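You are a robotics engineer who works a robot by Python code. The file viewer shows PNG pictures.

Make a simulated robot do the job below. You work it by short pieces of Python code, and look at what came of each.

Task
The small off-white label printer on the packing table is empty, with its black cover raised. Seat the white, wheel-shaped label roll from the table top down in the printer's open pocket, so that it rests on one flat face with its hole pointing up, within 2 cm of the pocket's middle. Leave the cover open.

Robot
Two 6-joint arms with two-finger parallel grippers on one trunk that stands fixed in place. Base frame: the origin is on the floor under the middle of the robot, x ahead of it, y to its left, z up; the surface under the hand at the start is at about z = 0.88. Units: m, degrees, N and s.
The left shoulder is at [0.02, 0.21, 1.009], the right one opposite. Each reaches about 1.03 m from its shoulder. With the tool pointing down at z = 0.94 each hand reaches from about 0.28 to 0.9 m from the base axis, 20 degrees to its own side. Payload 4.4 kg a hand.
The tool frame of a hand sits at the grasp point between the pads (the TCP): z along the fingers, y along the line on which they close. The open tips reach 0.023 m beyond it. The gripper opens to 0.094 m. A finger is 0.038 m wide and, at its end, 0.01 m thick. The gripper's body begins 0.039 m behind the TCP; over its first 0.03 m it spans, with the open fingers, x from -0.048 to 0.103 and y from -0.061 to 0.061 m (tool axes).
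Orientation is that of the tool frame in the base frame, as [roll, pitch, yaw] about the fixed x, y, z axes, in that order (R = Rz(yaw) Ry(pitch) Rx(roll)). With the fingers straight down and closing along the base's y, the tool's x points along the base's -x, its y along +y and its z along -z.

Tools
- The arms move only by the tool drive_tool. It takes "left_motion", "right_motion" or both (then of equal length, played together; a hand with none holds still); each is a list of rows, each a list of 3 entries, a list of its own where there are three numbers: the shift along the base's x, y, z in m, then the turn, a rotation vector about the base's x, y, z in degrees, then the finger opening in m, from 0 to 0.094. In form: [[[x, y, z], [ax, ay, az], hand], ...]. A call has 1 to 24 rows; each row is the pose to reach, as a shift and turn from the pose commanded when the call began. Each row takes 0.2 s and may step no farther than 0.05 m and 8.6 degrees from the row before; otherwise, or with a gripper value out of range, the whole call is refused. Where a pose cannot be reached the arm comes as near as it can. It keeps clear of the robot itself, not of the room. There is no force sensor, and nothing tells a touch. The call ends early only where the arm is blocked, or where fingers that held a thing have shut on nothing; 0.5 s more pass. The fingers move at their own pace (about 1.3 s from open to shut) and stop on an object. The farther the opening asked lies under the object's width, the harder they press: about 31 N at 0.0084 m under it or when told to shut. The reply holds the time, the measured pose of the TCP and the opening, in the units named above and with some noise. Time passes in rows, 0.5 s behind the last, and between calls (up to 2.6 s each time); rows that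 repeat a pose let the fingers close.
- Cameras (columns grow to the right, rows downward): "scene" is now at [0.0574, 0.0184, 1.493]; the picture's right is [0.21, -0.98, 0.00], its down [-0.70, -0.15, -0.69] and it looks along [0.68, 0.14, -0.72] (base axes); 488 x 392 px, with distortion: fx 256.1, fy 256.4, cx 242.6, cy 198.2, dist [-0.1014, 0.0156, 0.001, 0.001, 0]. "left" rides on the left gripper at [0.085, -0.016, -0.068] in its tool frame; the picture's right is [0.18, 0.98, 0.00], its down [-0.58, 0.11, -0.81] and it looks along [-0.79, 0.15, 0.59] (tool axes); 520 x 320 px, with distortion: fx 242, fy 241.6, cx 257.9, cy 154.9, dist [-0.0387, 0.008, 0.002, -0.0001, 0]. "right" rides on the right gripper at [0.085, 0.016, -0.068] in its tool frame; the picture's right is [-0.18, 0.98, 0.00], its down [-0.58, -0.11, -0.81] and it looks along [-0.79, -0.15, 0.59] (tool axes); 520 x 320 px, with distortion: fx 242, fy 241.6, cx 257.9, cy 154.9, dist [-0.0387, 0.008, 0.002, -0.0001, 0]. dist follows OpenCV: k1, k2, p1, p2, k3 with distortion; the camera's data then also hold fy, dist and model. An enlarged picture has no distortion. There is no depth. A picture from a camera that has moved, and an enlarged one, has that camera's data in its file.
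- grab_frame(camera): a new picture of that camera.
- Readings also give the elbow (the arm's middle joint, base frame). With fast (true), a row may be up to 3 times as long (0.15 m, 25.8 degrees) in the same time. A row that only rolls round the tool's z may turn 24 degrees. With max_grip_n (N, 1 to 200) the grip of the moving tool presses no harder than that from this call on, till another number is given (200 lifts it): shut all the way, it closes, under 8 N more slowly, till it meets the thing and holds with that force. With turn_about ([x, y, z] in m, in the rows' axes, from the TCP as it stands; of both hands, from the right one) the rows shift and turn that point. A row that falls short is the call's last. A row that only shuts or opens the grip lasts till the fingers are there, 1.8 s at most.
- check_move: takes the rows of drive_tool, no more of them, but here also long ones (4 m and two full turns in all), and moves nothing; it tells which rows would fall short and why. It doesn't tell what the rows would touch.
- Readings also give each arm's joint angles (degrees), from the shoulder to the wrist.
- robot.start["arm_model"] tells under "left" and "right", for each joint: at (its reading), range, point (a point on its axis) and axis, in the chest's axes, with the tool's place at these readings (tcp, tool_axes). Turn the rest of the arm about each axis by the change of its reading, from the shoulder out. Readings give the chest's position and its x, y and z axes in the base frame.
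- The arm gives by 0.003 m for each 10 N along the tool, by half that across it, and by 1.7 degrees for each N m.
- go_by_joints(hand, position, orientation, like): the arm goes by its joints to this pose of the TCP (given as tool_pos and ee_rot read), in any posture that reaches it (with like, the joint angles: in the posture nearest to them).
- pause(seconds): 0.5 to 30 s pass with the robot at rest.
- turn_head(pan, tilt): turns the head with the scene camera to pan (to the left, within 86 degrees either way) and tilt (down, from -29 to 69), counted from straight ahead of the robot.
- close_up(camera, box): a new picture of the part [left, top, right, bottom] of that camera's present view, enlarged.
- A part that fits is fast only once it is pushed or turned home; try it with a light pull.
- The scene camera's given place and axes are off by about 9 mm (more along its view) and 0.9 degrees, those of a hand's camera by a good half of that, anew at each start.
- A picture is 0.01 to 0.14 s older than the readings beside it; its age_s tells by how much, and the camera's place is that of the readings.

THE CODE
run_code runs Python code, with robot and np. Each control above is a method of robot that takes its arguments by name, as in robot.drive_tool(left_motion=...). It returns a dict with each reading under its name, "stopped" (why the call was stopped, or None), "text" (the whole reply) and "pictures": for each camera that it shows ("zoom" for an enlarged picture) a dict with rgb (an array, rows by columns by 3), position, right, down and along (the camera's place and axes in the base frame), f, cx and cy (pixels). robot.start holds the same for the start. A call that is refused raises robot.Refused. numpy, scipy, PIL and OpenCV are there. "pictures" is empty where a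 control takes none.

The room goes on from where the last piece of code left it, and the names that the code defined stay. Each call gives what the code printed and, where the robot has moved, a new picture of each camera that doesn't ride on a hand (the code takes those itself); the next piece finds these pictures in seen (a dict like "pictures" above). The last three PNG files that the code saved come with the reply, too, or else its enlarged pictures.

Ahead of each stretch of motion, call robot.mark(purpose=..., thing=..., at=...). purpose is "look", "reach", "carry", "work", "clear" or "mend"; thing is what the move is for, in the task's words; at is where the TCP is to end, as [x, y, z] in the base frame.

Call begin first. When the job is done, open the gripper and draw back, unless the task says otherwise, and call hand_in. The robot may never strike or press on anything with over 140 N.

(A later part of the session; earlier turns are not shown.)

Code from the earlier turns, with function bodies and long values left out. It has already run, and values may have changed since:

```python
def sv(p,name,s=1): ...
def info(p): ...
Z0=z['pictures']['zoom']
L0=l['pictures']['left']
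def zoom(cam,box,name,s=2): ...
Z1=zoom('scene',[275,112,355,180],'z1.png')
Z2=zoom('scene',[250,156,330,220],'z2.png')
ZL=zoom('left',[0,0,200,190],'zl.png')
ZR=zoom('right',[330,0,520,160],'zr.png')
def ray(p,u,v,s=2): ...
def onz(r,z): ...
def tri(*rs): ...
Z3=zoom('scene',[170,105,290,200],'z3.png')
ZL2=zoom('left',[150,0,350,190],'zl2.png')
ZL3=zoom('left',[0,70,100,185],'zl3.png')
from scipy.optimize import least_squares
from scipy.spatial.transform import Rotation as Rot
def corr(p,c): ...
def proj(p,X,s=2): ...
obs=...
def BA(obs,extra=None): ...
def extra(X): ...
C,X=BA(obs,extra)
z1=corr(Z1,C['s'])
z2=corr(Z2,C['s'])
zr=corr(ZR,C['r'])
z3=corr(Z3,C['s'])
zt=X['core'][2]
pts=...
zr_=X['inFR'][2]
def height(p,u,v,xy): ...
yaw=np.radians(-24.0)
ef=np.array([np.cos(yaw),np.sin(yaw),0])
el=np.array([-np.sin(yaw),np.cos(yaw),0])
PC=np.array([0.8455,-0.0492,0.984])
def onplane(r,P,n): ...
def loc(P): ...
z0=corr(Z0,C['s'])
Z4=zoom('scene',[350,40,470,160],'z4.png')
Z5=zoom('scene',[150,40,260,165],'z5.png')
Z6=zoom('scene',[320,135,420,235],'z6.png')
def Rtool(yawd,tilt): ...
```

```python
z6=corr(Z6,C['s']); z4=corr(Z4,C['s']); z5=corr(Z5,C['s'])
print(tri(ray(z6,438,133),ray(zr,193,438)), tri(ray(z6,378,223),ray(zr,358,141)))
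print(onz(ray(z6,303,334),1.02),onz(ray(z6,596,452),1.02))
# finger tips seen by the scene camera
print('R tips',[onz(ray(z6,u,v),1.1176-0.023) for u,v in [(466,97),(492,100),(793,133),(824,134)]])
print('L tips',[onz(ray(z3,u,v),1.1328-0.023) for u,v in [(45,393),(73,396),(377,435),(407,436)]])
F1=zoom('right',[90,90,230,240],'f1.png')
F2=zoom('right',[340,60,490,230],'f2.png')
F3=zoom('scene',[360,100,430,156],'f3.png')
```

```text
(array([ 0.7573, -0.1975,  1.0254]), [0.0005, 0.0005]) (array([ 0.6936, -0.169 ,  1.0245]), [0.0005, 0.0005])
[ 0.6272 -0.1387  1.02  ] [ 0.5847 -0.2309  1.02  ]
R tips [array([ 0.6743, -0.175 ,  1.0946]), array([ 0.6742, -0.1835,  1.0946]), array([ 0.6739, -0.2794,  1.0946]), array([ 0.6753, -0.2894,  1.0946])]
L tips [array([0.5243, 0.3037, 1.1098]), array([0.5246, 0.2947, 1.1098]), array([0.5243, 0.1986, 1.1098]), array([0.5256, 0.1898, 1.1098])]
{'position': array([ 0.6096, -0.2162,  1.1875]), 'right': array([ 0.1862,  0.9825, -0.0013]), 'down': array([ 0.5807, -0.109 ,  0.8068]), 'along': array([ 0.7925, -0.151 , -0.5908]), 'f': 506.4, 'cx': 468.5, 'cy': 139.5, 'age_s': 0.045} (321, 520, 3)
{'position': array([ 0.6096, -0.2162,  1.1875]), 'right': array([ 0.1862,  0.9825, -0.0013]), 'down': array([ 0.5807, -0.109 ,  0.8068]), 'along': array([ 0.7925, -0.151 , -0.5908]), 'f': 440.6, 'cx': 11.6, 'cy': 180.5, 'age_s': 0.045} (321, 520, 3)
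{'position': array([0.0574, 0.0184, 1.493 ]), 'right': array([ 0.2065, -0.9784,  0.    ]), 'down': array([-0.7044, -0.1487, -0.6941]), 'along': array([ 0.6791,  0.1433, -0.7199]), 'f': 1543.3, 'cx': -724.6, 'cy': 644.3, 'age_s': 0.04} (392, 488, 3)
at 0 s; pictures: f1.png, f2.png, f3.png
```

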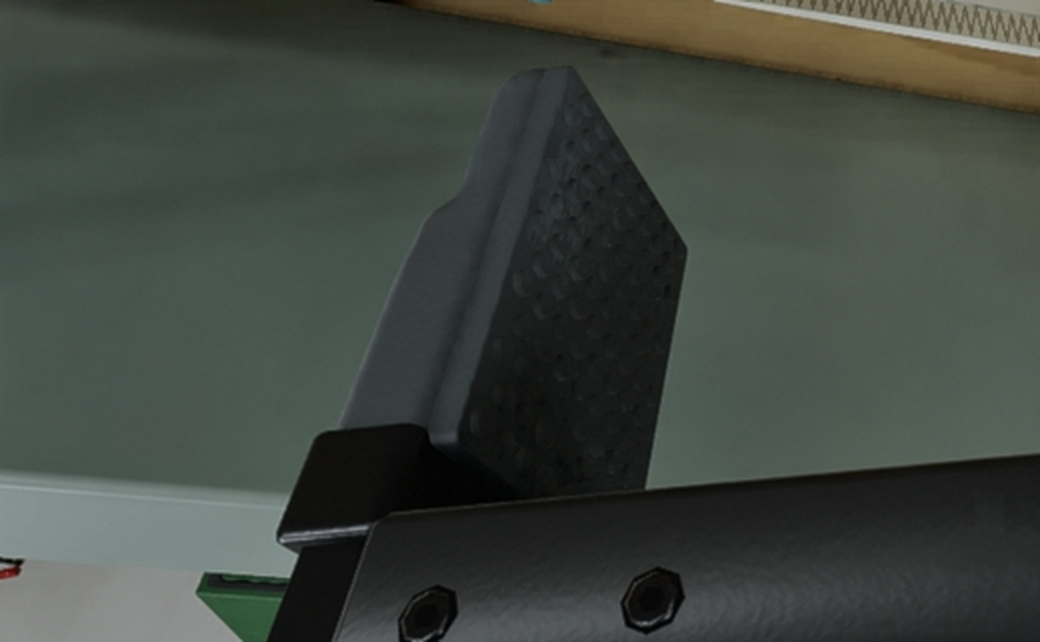

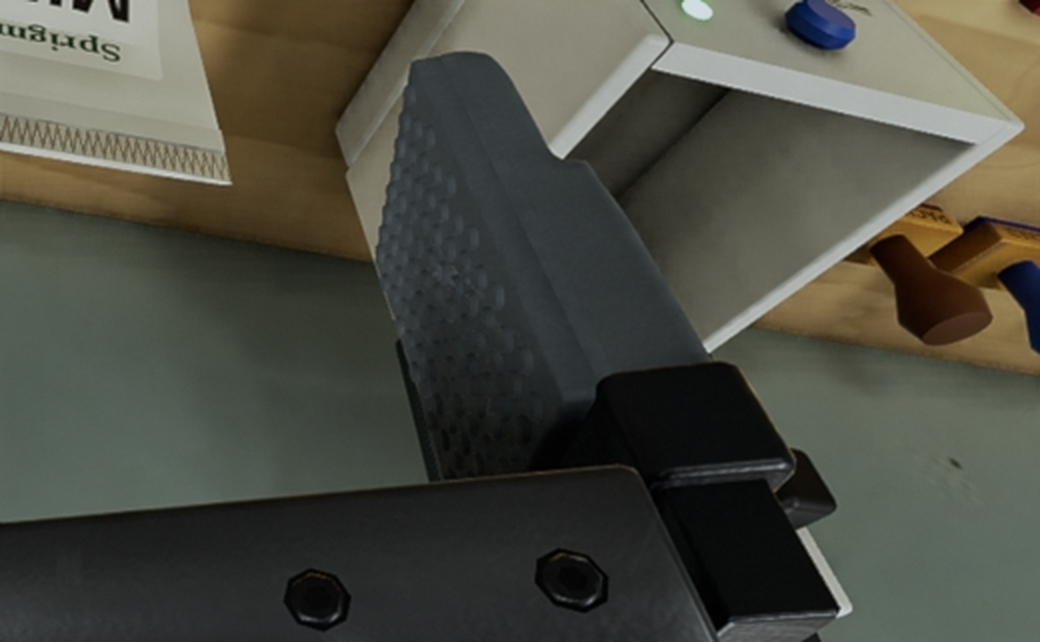

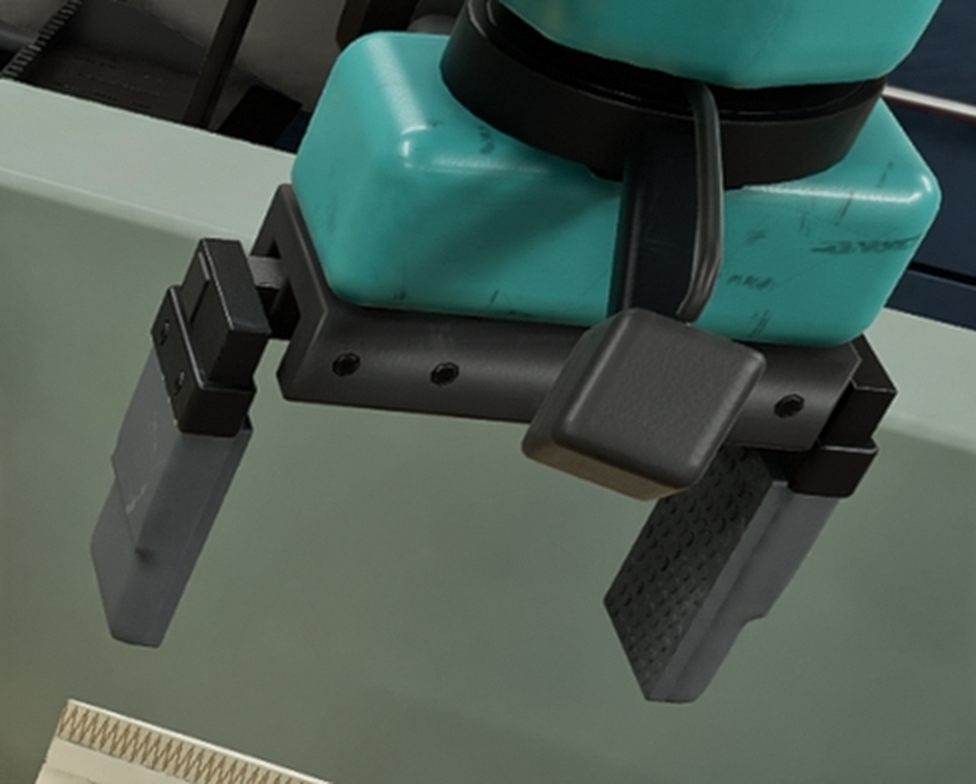

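```python
obs.update({
'tRn':[('s',F3,646,699),('r',F1,570,66)],
'tRf':[('s',F3,604,601),('r',F1,687,249)],
'tLn':[('s',F3,160,645),('r',F2,412,62)],
'sc1':[('s',F3,346,364),('r',F2,571,579)],
'sc2':[('s',F3,444,373),('r',F2,317,599)],
'sc4':[('s',F3,789,406),('r',F1,428,614)],
'rail':[('s',F3,283,399),('r',F2,632,466)],
'knuck':[('s',F3,180,432),('r',F2,733,363)],
'bag3':[('s',Z6,438,133),('r',ZR,193,438)],
'bag2':[('s',Z6,378,223),('r',ZR,358,141)],
'ltLn':[('s',Z3,73,396),('l',L0,752,166)],
'ltRn':[('s',Z3,376,434),('l',L0,326,88)],
})
TR=np.array([0.6942,-0.2316,1.1180]); TL=np.array([0.5471,0.2462,1.1328])
def extra2(X):
    r=extra(X)
    r+=list((X['tRn']-TR-[-0.0185,-0.047,-0.023])/0.001)
    r+=list((X['tRf']-TR-[0.0185,-0.047,-0.023])/0.001)
    r+=list((X['tLn']-TR-[-0.0185,0.047,-0.023])/0.001)
    r+=list((X['ltLn']-TL-[-0.0185,0.047,-0.023])/0.001)
    r+=list((X['ltRn']-TL-[-0.0185,-0.047,-0.023])/0.001)
    return r
C,X=BA(obs,extra2)
for n in ['tRn','tRf','tLn','sc1','sc2','sc4','rail','knuck']: print(n,X[n]-TR)
```

```text
cost 30.3296187151263
[[-11.083    2.7382  20.5159  -0.2481  -0.4318   0.2197]
 [ -4.4364   5.3026   4.1228  -0.609    0.267   -0.5996]
 [ -4.3786  -1.4749  -8.0139   0.5022   0.0586   0.4394]]
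core [0.6434 0.0507 0.9292] [0.0012 0.0007 0.0013] [(-0.3, 0.5), (-0.4, 0.7)]
led [ 0.7717 -0.0614  0.9685] [0.0013 0.0006 0.0011] [(0.6, -0.0), (0.3, 0.2), (0.1, -0.3)]
button [ 0.7835 -0.0234  0.9659] [0.0013 0.0007 0.0011] [(1.0, 2.5), (0.2, 1.1), (0.8, 1.0)]
trayFR [ 0.6754 -0.0387  0.8963] [0.0014 0.0007 0.0014] [(0.1, -0.2), (0.1, -0.2)]
fwFRo [ 0.7658 -0.0774  0.988 ] [0.0012 0.0006 0.001 ] [(-0.3, 0.5), (-0.1, 1.3), (-0.4, -0.8)]
inFR [ 0.7733 -0.0802  0.9883] [0.0012 0.0006 0.0011] [(-1.0, -0.5), (-0.0, -2.0), (-0.4, 1.2)]
inFL [0.8197 0.023  0.9879] [0.0017 0.0008 0.0012] [(0.0, -0.6), (-0.1, -0.5)]
fwFLo [0.8125 0.0267 0.988 ] [0.0016 0.0008 0.0012] [(-0.1, 0.0), (-0.1, -0.0)]
inBR [ 0.8676 -0.1222  0.9876] [0.0017 0.0009 0.0012] [(-0.8, -0.5), (-0.8, 0.3)]
slotR [ 0.7711 -0.0642  0.9184] [0.0015 0.0008 0.0014] [(0.5, -0.0), (0.5, -0.4)]
slotL [0.8061 0.0138 0.9181] [0.0017 0.0009 0.0014] [(0.3, -0.5), (0.2, -0.2)]
p1FR [0.7246 0.1842 0.8848] [0.002  0.001  0.0021] [(0.8, 0.3), (0.9, -0.0)]
p1FL [0.7696 0.2846 0.8847] [0.0025 0.0014 0.0022] [(-0.4, -0.8), (-0.4, -0.7)]
p1BL [0.9073 0.2242 0.8847] [0.0032 0.0015 0.0022] [(-0.1, -0.3), (-0.2, -0.3)]
p1BR [0.8626 0.1234 0.8847] [0.0028 0.0012 0.0022] [(0.2, 0.4), (0.2, 0.4)]
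p2FR [0.7947 0.3399 0.8847] [0.0027 0.0017 0.0022] [(-0.1, -0.3), (-0.2, -0.4)]
p2FL [0.8388 0.4395 0.8847] [0.0031 0.0023 0.0022] [(0.2, -0.5), (0.3, -0.7)]
p2BR [0.9315 0.2792 0.8847] [0.0035 0.0017 0.0023] [(-0.6, 0.8), (-0.9, 1.3)]
lrBR [0.7429 0.32   0.7852] [0.0036 0.002  0.0042] [(0.6, -0.1), (0.8, -0.1)]
lrBL [0.7842 0.4123 0.7852] [0.004  0.0027 0.0042] [(0.6, -0.2), (0.7, -0.2)]
tRn [ 0.6759 -0.279   1.095 ] [0.0007 0.0007 0.0007] [(0.6, -0.4), (0.5, -0.4)]
tRf [ 0.7129 -0.279   1.0949] [0.0008 0.0007 0.0007] [(-0.6, -1.4), (-0.5, -0.9)]
tLn [ 0.6757 -0.1835  1.0953] [0.0007 0.0006 0.0006] [(0.1, 0.1), (-0.2, 0.0)]
sc1 [ 0.6682 -0.1918  1.1659] [0.001  0.0006 0.0006] [(-0.1, 0.6), (-0.0, 0.2)]
sc2 [ 0.6683 -0.2095  1.1659] [0.0011 0.0006 0.0007] [(-0.1, 0.4), (-0.0, 0.2)]
sc4 [ 0.6689 -0.2709  1.1655] [0.0015 0.0011 0.0009] [(0.1, 0.5), (0.1, 0.2)]
rail [ 0.6693 -0.1839  1.1569] [0.0009 0.0006 0.0006] [(-0.1, 0.5), (0.0, 0.2)]
knuck [ 0.6743 -0.1696  1.1453] [0.0008 0.0006 0.0006] [(0.0, -0.6), (-0.0, -0.3)]
bag3 [ 0.7548 -0.1968  1.0285] [0.0014 0.0007 0.0013] [(-0.0, -0.0), (-0.0, -0.0)]
bag2 [ 0.6915 -0.168   1.028 ] [0.0009 0.0006 0.001 ] [(-0.1, -0.2), (-0.1, -0.1)]
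ltLn [0.5283 0.2937 1.1098] [0.0008 0.0008 0.0008] [(-0.4, -0.6), (-0.6, -0.4)]
ltRn [0.5284 0.1988 1.1095] [0.0007 0.0007 0.0008] [(-0.4, 0.0), (-0.1, 0.2)]
tRn [-0.0183 -0.0474 -0.023 ]
tRf [ 0.0187 -0.0474 -0.0231]
tLn [-0.0185  0.0481 -0.0227]
sc1 [-0.026   0.0398  0.0479]
sc2 [-0.0259  0.0221  0.0479]
sc4 [-0.0253 -0.0393  0.0475]
rail [-0.0249  0.0477  0.0389]
knuck [-0.0199  0.062   0.0273]
at 0 s; pictures: none, as the robot has not moved
```

```python
RG=Rtool(-24,12)
cur_p=np.array(robot.start['right_tool_pos']); cur_R=Rot.from_euler('xyz',robot.start['right_ee_rot'],degrees=True)
def bez(P,n=400):
    P=np.array(P,float); t=np.linspace(0,1,n)[:,None]; k=len(P)-1
    from math import comb
    return sum(comb(k,i)*t**i*(1-t)**(k-i)*P[i] for i in range(k+1))
def plan(path,R1,grip,n):
    s=np.r_[0,np.cumsum(np.linalg.norm(np.diff(path,axis=0),axis=1))]
    u=(1-np.cos(np.pi*np.arange(1,n+1)/n))/2
    P=np.stack([np.interp(u*s[-1],s,path[:,i]) for i in range(3)],1)
    rv=(R1*cur_R.inv()).as_rotvec(degrees=True)
    return [[(p-cur_p).tolist(),(rv*a).tolist(),grip] for p,a in zip(P,u)],P
def go(rows,**k):
    global cur_p,cur_R,last
    last=robot.drive_tool(right_motion=rows,**k)
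    cur_p=cur_p+np.array(rows[-1][0]); cur_R=Rot.from_rotvec(rows[-1][1],degrees=True)*cur_R
    print('stopped',last['stopped'],'cmd',cur_p,cur_R.as_euler('xyz',degrees=True)); print({k:v for k,v in last.items() if k.startswith('right') or k=='clock'})
    return last
G=np.array([0.6434,0.0507,0.927]); PRE=G+[0,0,0.065]
rows,P=plan(bez([cur_p,[0.665,-0.06,1.125],[0.6434,0.0507,1.12],PRE]),RG,0.094,13)
print(P, np.linalg.norm(np.diff(P,axis=0),axis=1).max())
chk=robot.check_move(right_motion=rows)['text']; print(chk)
if 'every row' in chk:
    robot.mark(purpose='reach',thing='label roll',at=G.tolist())
    go(rows)
    R1=robot.grab_frame(camera='right')['pictures']['right']; sv(R1,'r1.png',2); info(R1)
    Z7=zoom('scene',[230,120,350,220],'z7.png')
```

```text
[[ 0.6933 -0.2265  1.1178]
 [ 0.6907 -0.2113  1.1184]
 [ 0.6866 -0.1871  1.1192]
 [ 0.681  -0.1551  1.1197]
 [ 0.6743 -0.1173  1.1192]
 [ 0.6669 -0.076   1.1161]
 [ 0.6593 -0.0342  1.108 ]
 [ 0.6523  0.0038  1.0918]
 [ 0.6471  0.0313  1.0658]
 [ 0.6445  0.045   1.0367]
 [ 0.6436  0.0496  1.0126]
 [ 0.6434  0.0506  0.9972]
 [ 0.6434  0.0507  0.992 ]] 0.04330102340493463
every row is in reach
stopped None cmd [0.6434 0.0507 0.992 ] [180.  12. 156.]
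{'clock': 3.1, 'right_tool_pos': [0.6444, 0.0522, 0.9921], 'right_ee_rot': [-180.0, 12.0, 156.2], 'right_gripper_width': 0.094, 'right_joint angles': [-32.8, 46.9, 0.0, 94.2, -36.6, 49.2, 81.5], 'right_elbow': [0.3296, -0.121, 1.3469], "right joints allow a turn about the tool's z of": [90.0, -250.0]}
{'position': array([0.562 , 0.1064, 1.0433]), 'right': array([0.5623, 0.826 , 0.0391]), 'down': array([ 0.3217, -0.2619,  0.9099]), 'along': array([ 0.7618, -0.4991, -0.413 ]), 'f': 242.0, 'cx': 257.9, 'cy': 154.9, 'fy': 241.6, 'dist': array([-0.0387,  0.008 ,  0.002 , -0.0001,  0.    ]), 'model': 'radial', 'age_s': 0.022} (320, 520, 3)
{'position': array([0.0574, 0.0185, 1.493 ]), 'right': array([ 0.2065, -0.9784,  0.    ]), 'down': array([-0.7044, -0.1487, -0.6941]), 'along': array([ 0.6791,  0.1433, -0.7199]), 'f': 978.4, 'cx': 57.6, 'cy': 307.1, 'age_s': 0.017} (392, 488, 3)
at 3 s; pictures: scene, r1.png, z7.png
```

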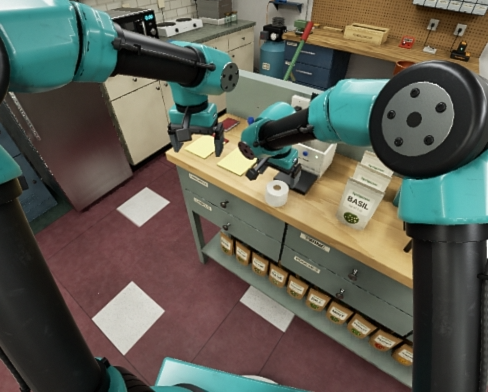

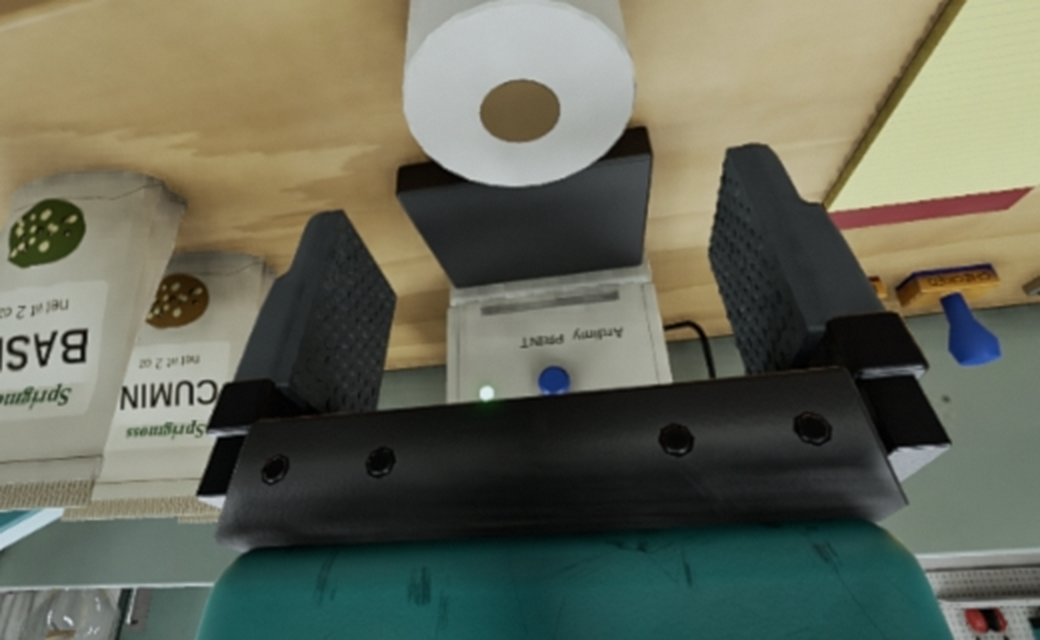

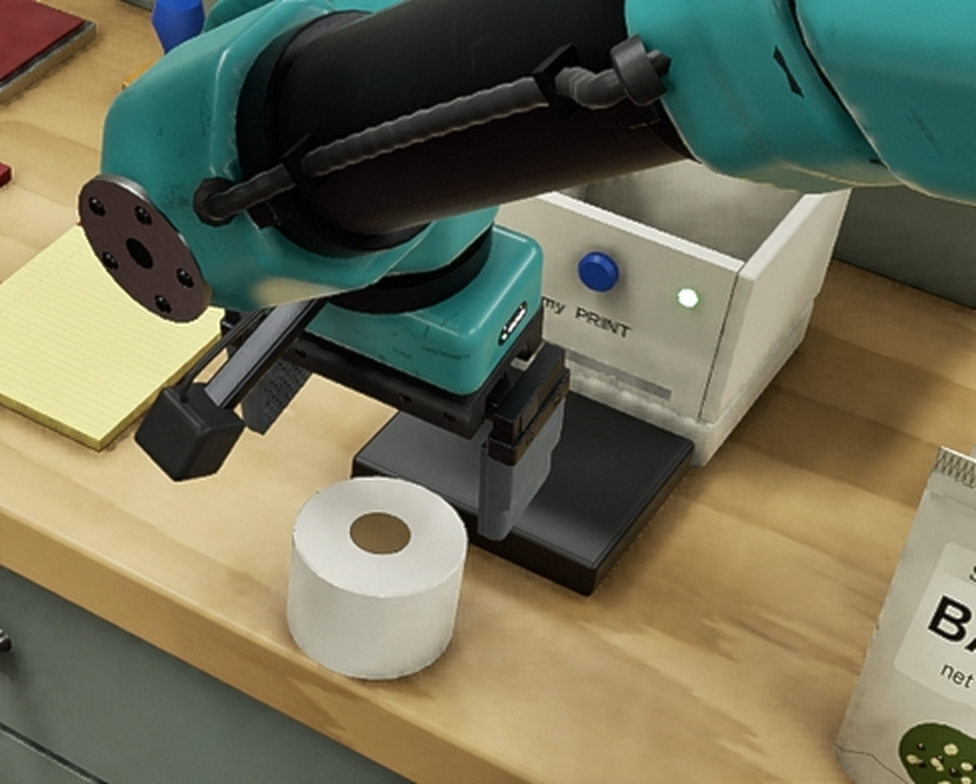

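```python
r1=corr(R1,C['r'])
for n in ['core','led','button','slotR','slotL','trayFR']: print(n,proj(r1,X[n]))
ZR1=zoom('right',[180,0,350,210],'zr1.png'); zr1=corr(ZR1,C['r'])
for n in ['core','led','button','slotR','slotL','trayFR']: print(n,proj(zr1,X[n]))
print(onz(ray(r1,520,111),0.929))
pts=np.array([onz(ray(r1,u,v),0.929) for u,v in [(403,95),(635,88),(520,186),(520,0)]]); print(pts,np.linalg.norm(pts-X['core'],axis=1))
```

```text
core [513.17   111.8146]
led [483.4046 391.4884]
button [549.4302 378.5248]
slotR [477.8758 314.4758]
slotL [615.4268 297.8391]
trayFR [393.4797 193.7269]
{'position': array([0.562 , 0.1064, 1.0433]), 'right': array([0.5623, 0.826 , 0.0391]), 'down': array([ 0.3217, -0.2619,  0.9099]), 'along': array([ 0.7618, -0.4991, -0.413 ]), 'f': 362.1, 'cx': 248.9, 'cy': 237.8, 'age_s': 0.022} (321, 520, 3)
core [493.591  175.9473]
led [449.0532 597.8044]
button [547.8935 578.3574]
slotR [440.7958 482.3504]
slotL [646.8899 457.3287]
trayFR [313.5004 300.2204]
[0.6445 0.0524 0.929 ]
[[0.6192 0.0287 0.929 ]
 [0.6574 0.0843 0.929 ]
 [0.6736 0.0328 0.929 ]
 [0.6162 0.0715 0.929 ]] [0.0327 0.0364 0.0351 0.0343]
at 3 s; pictures: zr1.png
```

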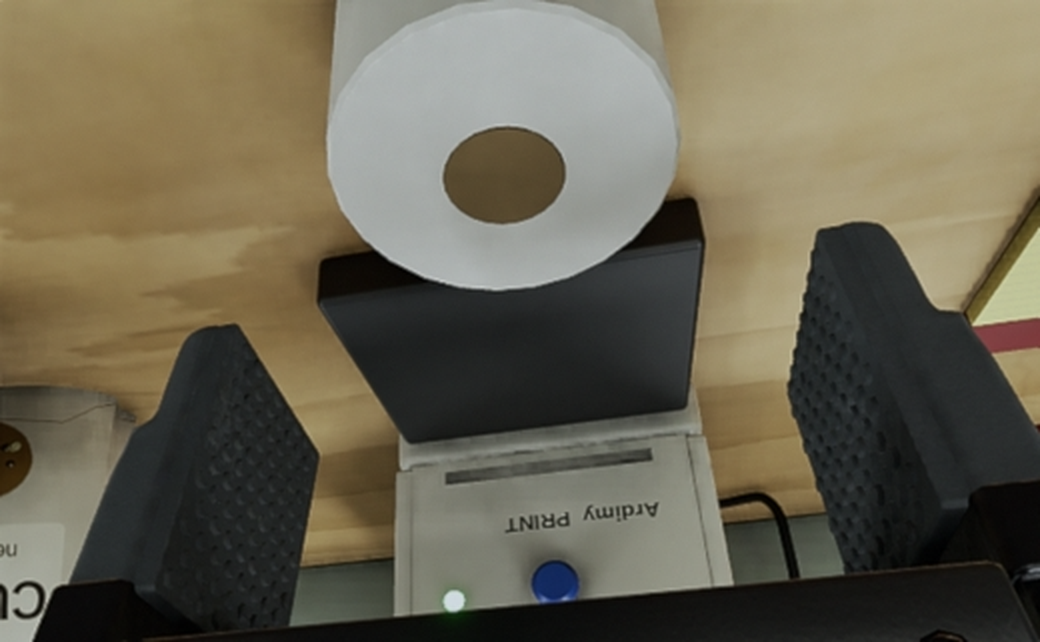

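```python
robot.mark(purpose='reach',thing='label roll',at=[0.6445,0.0524,0.927])
rows,P=plan(bez([cur_p,G]),RG,0.094,5)
rows.append([rows[-1][0],rows[-1][1],0.058])
go(rows)
R2=robot.grab_frame(camera='right')['pictures']['right']; sv(R2,'r2.png',2); info(R2)
Z8=zoom('scene',[230,140,350,240],'z8.png')
```

```text
stopped None cmd [0.6434 0.0507 0.927 ] [180.  12. 156.]
{'clock': 5.2, 'right_tool_pos': [0.6438, 0.0503, 0.927], 'right_ee_rot': [-180.0, 12.0, 156.2], 'right_gripper_width': 0.0691, 'right_joint angles': [-30.7, 50.9, 0.0, 97.9, -42.1, 42.5, 87.0], 'right_elbow': [0.3506, -0.1128, 1.3227], "right joints allow a turn about the tool's z of": [80.0, -260.0]}
{'position': array([0.5615, 0.1045, 0.9768]), 'right': array([0.5623, 0.826 , 0.0383]), 'down': array([ 0.3227, -0.262 ,  0.9095]), 'along': array([ 0.7613, -0.499 , -0.414 ]), 'f': 242.0, 'cx': 257.9, 'cy': 154.9, 'fy': 241.6, 'dist': array([-0.0387,  0.008 ,  0.002 , -0.0001,  0.    ]), 'model': 'radial', 'age_s': 0.046} (320, 520, 3)
{'position': array([0.0574, 0.0184, 1.493 ]), 'right': array([ 0.2065, -0.9784,  0.    ]), 'down': array([-0.7044, -0.1487, -0.6941]), 'along': array([ 0.6791,  0.1433, -0.7199]), 'f': 983.0, 'cx': 57.5, 'cy': 228.4, 'age_s': 0.042} (392, 488, 3)
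at 5 s; pictures: scene, r2.png, z8.png
```

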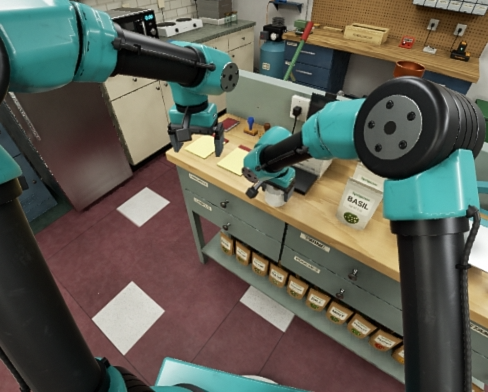

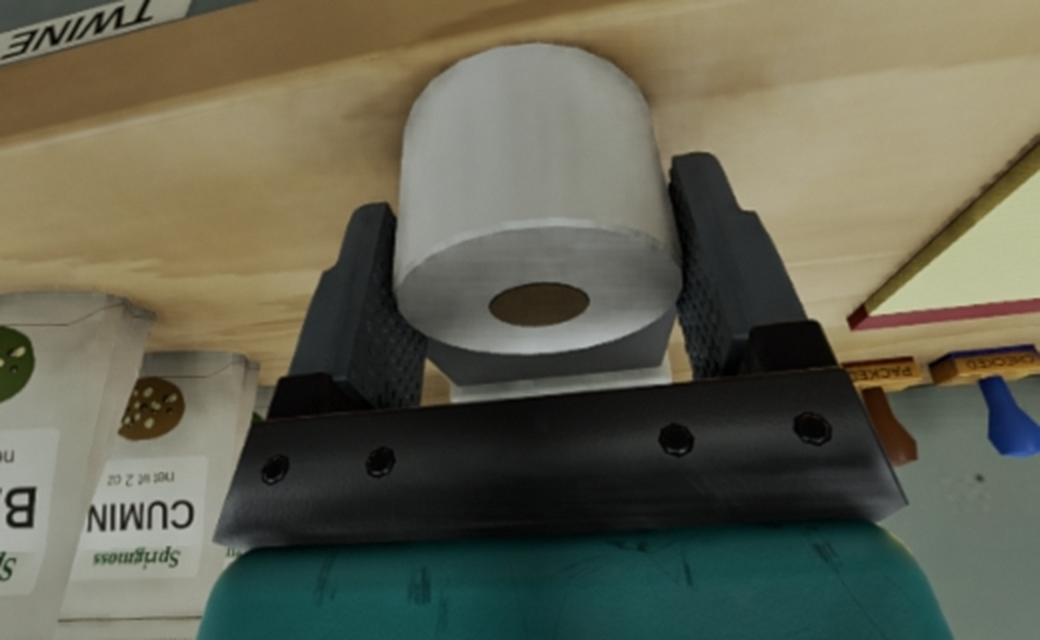

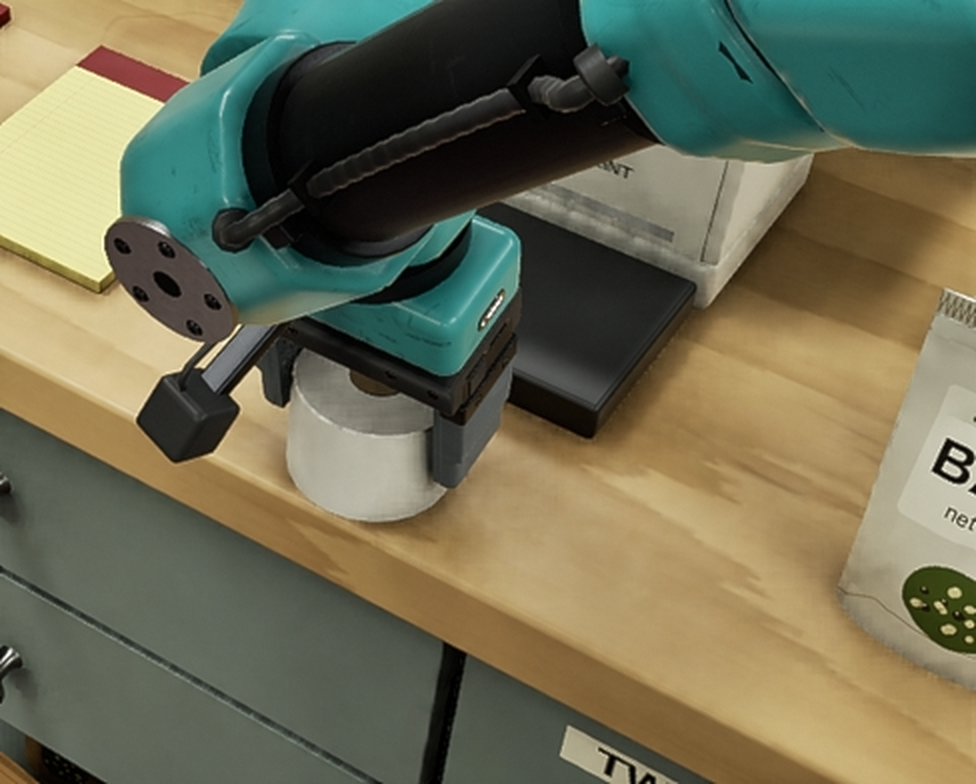

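```python
for n,uv in dict(core=(505,177),led=(454,601),button=(555,580),slotR=(445,484),slotL=(652,460),trayFR=(320,302)).items(): obs[n].append(('r',ZR1)+uv)
import io,contextlib
with contextlib.redirect_stdout(io.StringIO()): C,X=BA(obs,extra2)
PC=(X['inFL']+X['inBR'])/2; print('pocket',PC,X['core'],X['inFR'],X['inFL'],X['inBR'])
print('held core',onz(ray(corr(R2,C['r']),539,305),X['core'][2]))
OV=np.array([PC[0],PC[1],1.060])
rows,P=plan(bez([cur_p,cur_p+[0,0,0.13],cur_p+0.03*ef+[0,0,0.165],OV-0.06*ef+[0,0,0.012],OV]),RG,0.058,14)
print(np.array([loc(p) for p in P]), np.linalg.norm(np.diff(P,axis=0),axis=1).max())
chk=robot.check_move(right_motion=rows)['text']; print(chk)
if 'every row' in chk:
    robot.mark(purpose='carry',thing='label roll',at=[float(PC[0]),float(PC[1]),0.957])
    go(rows)
    R3=robot.grab_frame(camera='right')['pictures']['right']; sv(R3,'r3.png',2); info(R3)
    Z9=zoom('scene',[260,85,380,190],'z9.png')
```

```text
pocket [ 0.8457 -0.0498  0.9879] [0.6452 0.0514 0.9287] [ 0.7748 -0.0805  0.9882] [0.822  0.0231 0.988 ] [ 0.8695 -0.1227  0.9877]
held core [0.6426 0.0518 0.9287]
[[-0.2257  0.0095  0.9311]
 [-0.2255  0.0095  0.9433]
 [-0.2246  0.0095  0.9628]
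 [-0.2215  0.0094  0.9886]
 [-0.2132  0.0091  1.0185]
 [-0.1939  0.0083  1.047 ]
 [-0.1624  0.0067  1.0649]
 [-0.1266  0.0049  1.0715]
 [-0.092   0.0031  1.072 ]
 [-0.061   0.0017  1.0696]
 [-0.0353  0.0007  1.0662]
 [-0.016   0.0002  1.063 ]
 [-0.004   0.      1.0608]
 [ 0.      0.      1.06  ]] 0.036441233864537376
every row is in reach
stopped stopped in row 12 (right hand): the held thing left the tool; the commanded pose is now the measured one cmd [ 0.8457 -0.0498  1.06  ] [180.  12. 156.]
{'clock': 7.8, 'right_tool_pos': [0.8132, -0.036, 1.0686], 'right_ee_rot': [-180.0, 11.9, 156.2], 'right_gripper_width': 0.0582, 'right_joint angles': [-23.1, 59.6, 0.0, 49.0, -28.4, 72.8, 53.9], 'right_elbow': [0.4096, -0.1194, 1.2543], "right joints allow a turn about the tool's z of": [110.0, -220.0]}
{'position': array([0.7311, 0.018 , 1.1183]), 'right': array([0.5616, 0.8265, 0.0382]), 'down': array([ 0.3259, -0.2635,  0.9079]), 'along': array([ 0.7605, -0.4974, -0.4174]), 'f': 242.0, 'cx': 257.9, 'cy': 154.9, 'fy': 241.6, 'dist': array([-0.0387,  0.008 ,  0.002 , -0.0001,  0.    ]), 'model': 'radial', 'age_s': 0.035} (320, 520, 3)
{'position': array([0.0574, 0.0184, 1.493 ]), 'right': array([ 0.2065, -0.9784,  0.    ]), 'down': array([-0.7044, -0.1487, -0.6941]), 'along': array([ 0.6791,  0.1433, -0.7199]), 'f': 904.6, 'cx': -42.0, 'cy': 420.5, 'age_s': 0.03} (392, 488, 3)
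at 8 s; pictures: scene, r3.png, z9.png
```

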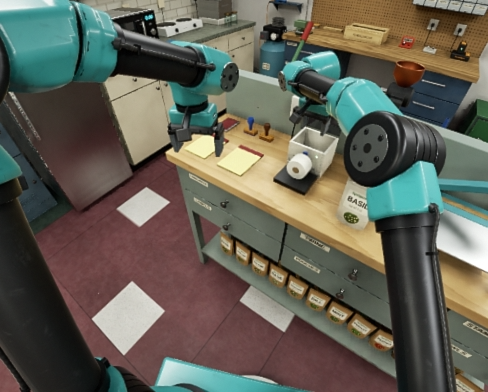

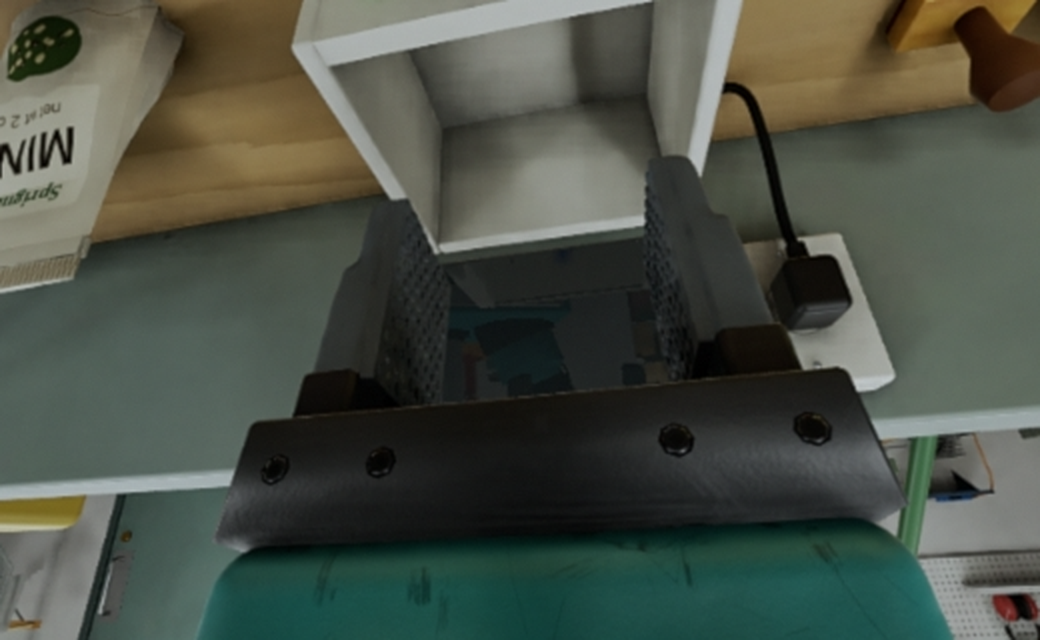

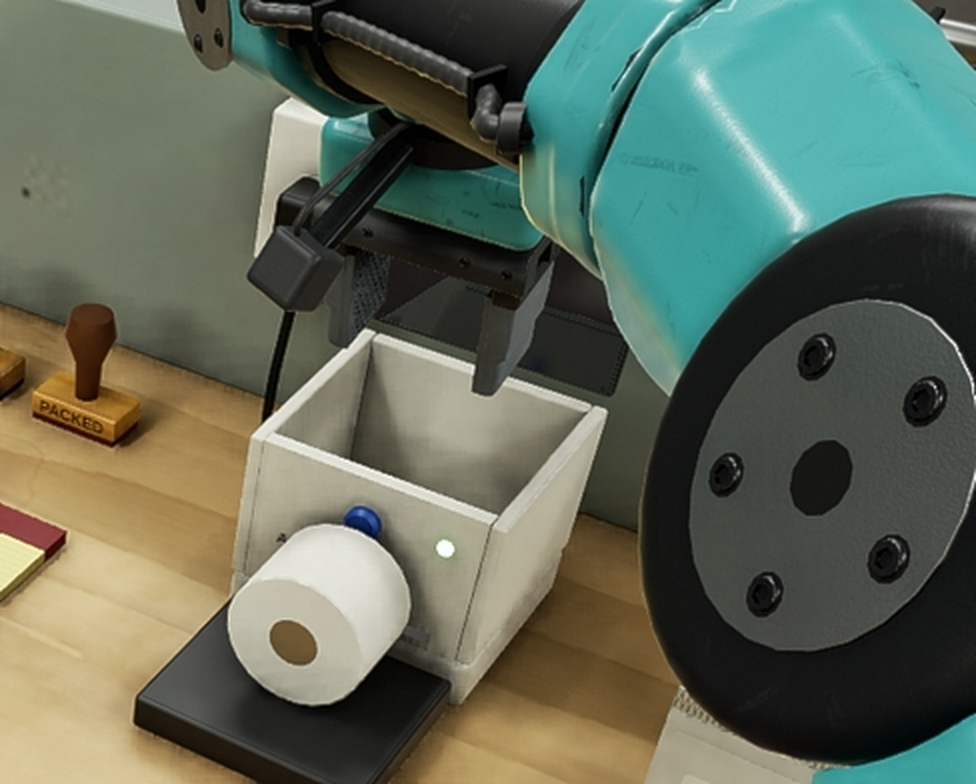

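```python
print(last['text'])
cur_p=np.array(last['right_tool_pos']); cur_R=Rot.from_euler('xyz',last['right_ee_rot'],degrees=True)
Z10=zoom('scene',[262,135,342,199],'z10.png')
ZL4=zoom('left',[0,0,140,185],'zl4.png')
ZR3=zoom('right',[130,0,390,160],'zr3.png')
z10=corr(Z10,C['s']); zl4=corr(ZL4,C['l']); zr3=corr(ZR3,C['r'])
for n in ['led','button','trayFR','inFR','inFL','inBR','fwFRo']: print(n,proj(z10,X[n]),proj(zl4,X[n]),proj(zr3,X[n]))
```

```text
clock: 7.8
left_tool_pos: [0.547, 0.2461, 1.1328]
left_ee_rot: [-179.9, 0.1, 180.0]
left_gripper_width: 0.0942
left_joint angles: [-14.5, 17.3, 0.0, 104.7, -21.4, 64.8, 24.7]
left_elbow: [0.1922, 0.3195, 1.4312]
right_tool_pos: [0.8132, -0.036, 1.0686]
right_ee_rot: [-180.0, 11.9, 156.2]
right_gripper_width: 0.0582
right_joint angles: [-23.1, 59.6, 0.0, 49.0, -28.4, 72.8, 53.9]
right_elbow: [0.4096, -0.1194, 1.2543]
right joints allow a turn about the tool's z of: [110.0, -220.0]
chest position: [-0.0001, -0.0006, 1.0099]
chest axes: [[1.0, 0.0, 0.0], [0.0, 1.0, 0.0], [0.0, 0.0, 1.0]]
head pan, tilt: [11.9, 46.0]
stopped in row 12 (right hand): the held thing left the tool; the commanded pose is now the measured one
{'position': array([0.0574, 0.0184, 1.493 ]), 'right': array([ 0.2065, -0.9784,  0.    ]), 'down': array([-0.7044, -0.1487, -0.6941]), 'along': array([ 0.6791,  0.1433, -0.7199]), 'f': 1521.6, 'cx': -115.5, 'cy': 385.2, 'age_s': 0.03} (392, 488, 3)
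{'position': array([0.4623, 0.2304, 1.2002]), 'right': array([-0.1837,  0.983 , -0.0022]), 'down': array([0.5794, 0.1101, 0.8076]), 'along': array([ 0.7941,  0.1471, -0.5897]), 'f': 400.5, 'cx': 461.9, 'cy': 270.3, 'age_s': 0.021} (321, 520, 3)
{'position': array([0.7311, 0.018 , 1.1183]), 'right': array([0.5616, 0.8265, 0.0382]), 'down': array([ 0.3259, -0.2635,  0.9079]), 'along': array([ 0.7605, -0.4974, -0.4174]), 'f': 470.8, 'cx': 255.6, 'cy': 311.0, 'age_s': 0.035} (321, 520, 3)
led [660.0493 276.9129] [107.2241 415.0627] [220.3394 -25.605 ]
button [518.5014 242.1262] [226.9852 442.1918] [ 470.1024 -130.5605]
trayFR [515.3386 697.7931] [132.1695 107.6247] [ -367.2192 -1506.9444]
inFR [747.4633 221.9082] [ 26.3785 446.9454] [135.1534 138.5031]
inFL [370.3211  83.2163] [353.3152 542.7574] [906.9639 -19.8261]
inBR [894.867   47.8121] [ 64.4543 562.6068] [357.0378 494.8818]
fwFRo [736.3342 238.0216] [ 22.0091 434.8115] [103.4358  89.9133]
at 8 s; pictures: z10.png, zl4.png, zr3.png
```

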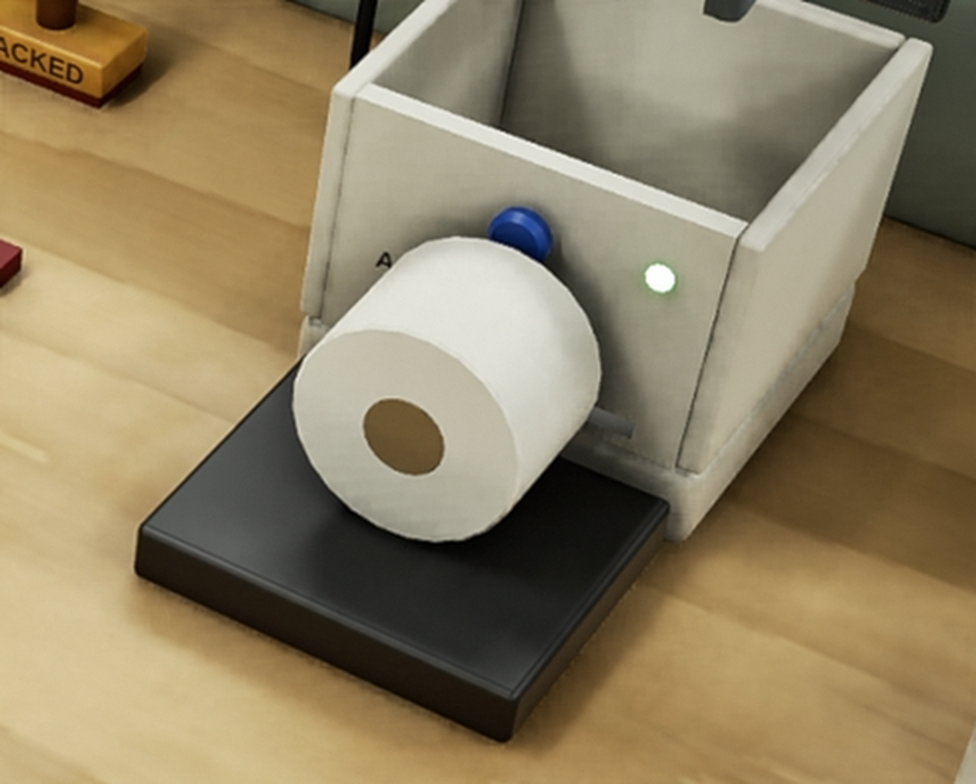

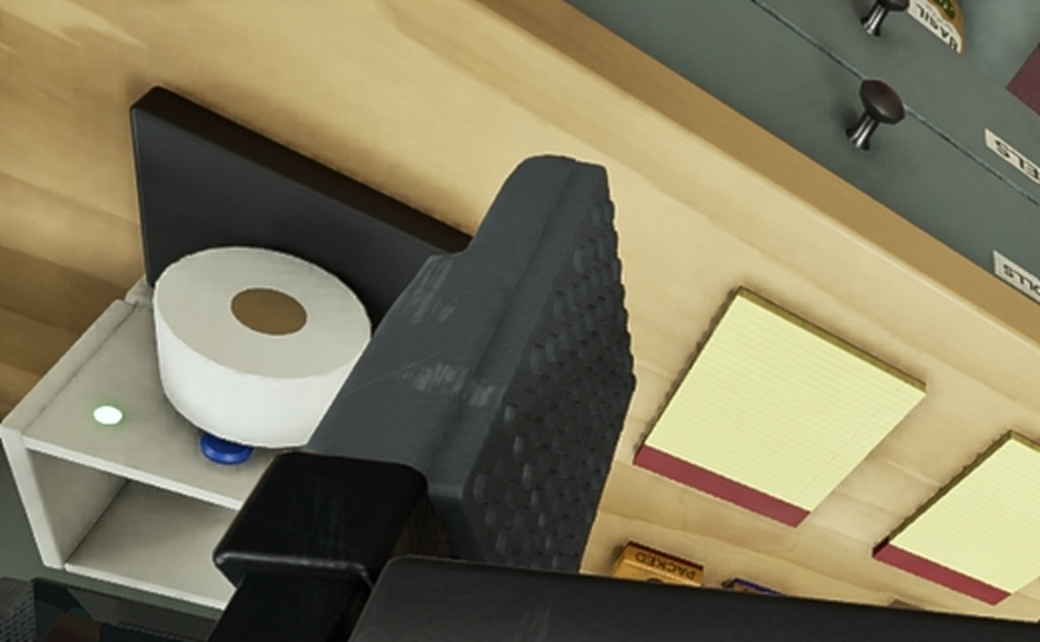

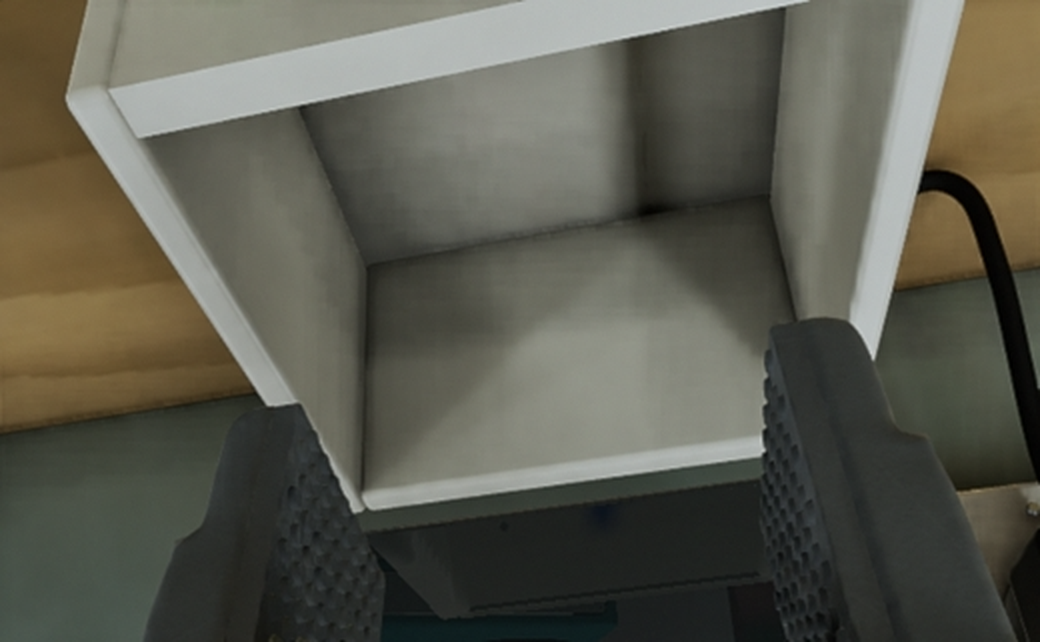

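```python
obs['inFR'].append(('r',ZR3,139,138)); obs['fwFRo'].append(('r',ZR3,108,90)); obs['inBR'].append(('r',ZR3,362,493))
obs['core2']=[('s',Z10,404,436),('l',ZL4,268,311)]
with contextlib.redirect_stdout(io.StringIO()): C,X=BA(obs,extra2)
PC=(X['inFL']+X['inBR'])/2; print('pocket',PC)
for n in ['inFR','inFL','inBR','fwFRo','fwFLo','button','trayFR','core2']: print(n,X[n],loc(X[n]))
z10=corr(Z10,C['s']); zl4=corr(ZL4,C['l']); zr3=corr(ZR3,C['r'])
for u,v in [(367,266),(771,196)]: print('floor',loc(onplane(ray(zr3,u,v),X['inBR'],ef)))
print('tray',[loc(onz(ray(z10,u,v),X['trayFR'][2])) for u,v in [(139,528),(669,505)]], 'tray bottom',height(z10,510,742,X['trayFR']))
front=[(z10,p) for p in [(293,403),(370,330),(330,340),(518,470),(445,542),(480,378),(335,496)]]+[(zl4,p) for p in [(153,292),(235,247),(300,377),(200,353),(345,288)]]
back=[(z10,p) for p in [(465,237),(530,257),(580,303),(601,365),(425,245)]]+[(zl4,p) for p in [(275,448),(200,429),(165,392)]]
def rs(x):
    c=x[:3]; a=np.array([np.cos(x[3])*np.cos(x[4]),np.sin(x[3])*np.cos(x[4]),np.sin(x[4])]); r=list(c-X['core2'])
    for L,pp in ((0,front),(x[6],back)):
        for p,(u,v) in pp: r.append(np.linalg.norm(onplane(ray(p,u,v),c+a*L,a)-c-a*L)-x[5])
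    return r
s=least_squares(rs,np.r_[X['core2'],yaw,0,0.035,0.05]); print(s.x,loc(s.x[:3]),np.degrees(s.x[3:5]),np.abs(s.fun).max()); roll=s.x.copy()
f3=corr(F3,C['s'])
for n,(u,v) in dict(rail_top_front=(327,311),rail_top_back=(279,186),teal_low_front=(345,300),teal_low_back=(295,165),teal_top_front=(405,150),teal_top_back=(355,38)).items():
    print(n,onplane(ray(f3,u,v),TR+[0,0.047,0],np.array([0,1.,0]))-TR)
Z11=zoom('scene',[280,85,345,140],'z11.png')
```

```text
pocket [ 0.8462 -0.0497  0.9874]
inFR [ 0.7751 -0.0805  0.9879] [-0.0524 -0.0571  0.9879]
inFL [0.8222 0.0232 0.9876] [-0.0515  0.0568  0.9876]
inBR [ 0.8702 -0.1225  0.9871] [ 0.0515 -0.0568  0.9871]
fwFRo [ 0.7677 -0.0776  0.9876] [-0.0604 -0.0575  0.9876]
fwFLo [0.815  0.0269 0.9877] [-0.0596  0.0573  0.9877]
button [ 0.7855 -0.0234  0.9657] [-0.0661 -0.0007  0.9657]
trayFR [ 0.6771 -0.0386  0.8955] [-0.159  -0.0587  0.8955]
core2 [0.7346 0.0003 0.9336] [-0.1223  0.0003  0.9336]
floor [ 0.0515 -0.0562  0.9096]
floor [0.0515 0.0573 0.9113]
tray [array([-0.1587,  0.0599,  0.8955]), array([-0.062 , -0.059 ,  0.8955])] tray bottom [ 0.677  -0.0399  0.8788]
[ 0.7343  0.0003  0.9335 -0.4165  0.0076  0.0341  0.0508] [-0.1225  0.0001  0.9335] [-23.865    0.4382] 0.0010646369032929134
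rail_top_front [-0.0282  0.047   0.0595]
rail_top_back [0.0245 0.047  0.0589]
teal_low_front [-0.0345  0.047   0.0651]
teal_low_back [0.0204 0.047  0.0653]
teal_top_front [-0.0316  0.047   0.0932]
teal_top_back [0.0165 0.047  0.0928]
{'position': array([0.0574, 0.0184, 1.493 ]), 'right': array([ 0.2065, -0.9784,  0.    ]), 'down': array([-0.7044, -0.1487, -0.6941]), 'along': array([ 0.6791,  0.1433, -0.7199]), 'f': 1704.2, 'cx': -234.8, 'cy': 781.3, 'age_s': 0.03} (392, 488, 3)
at 8 s; pictures: z11.png
```

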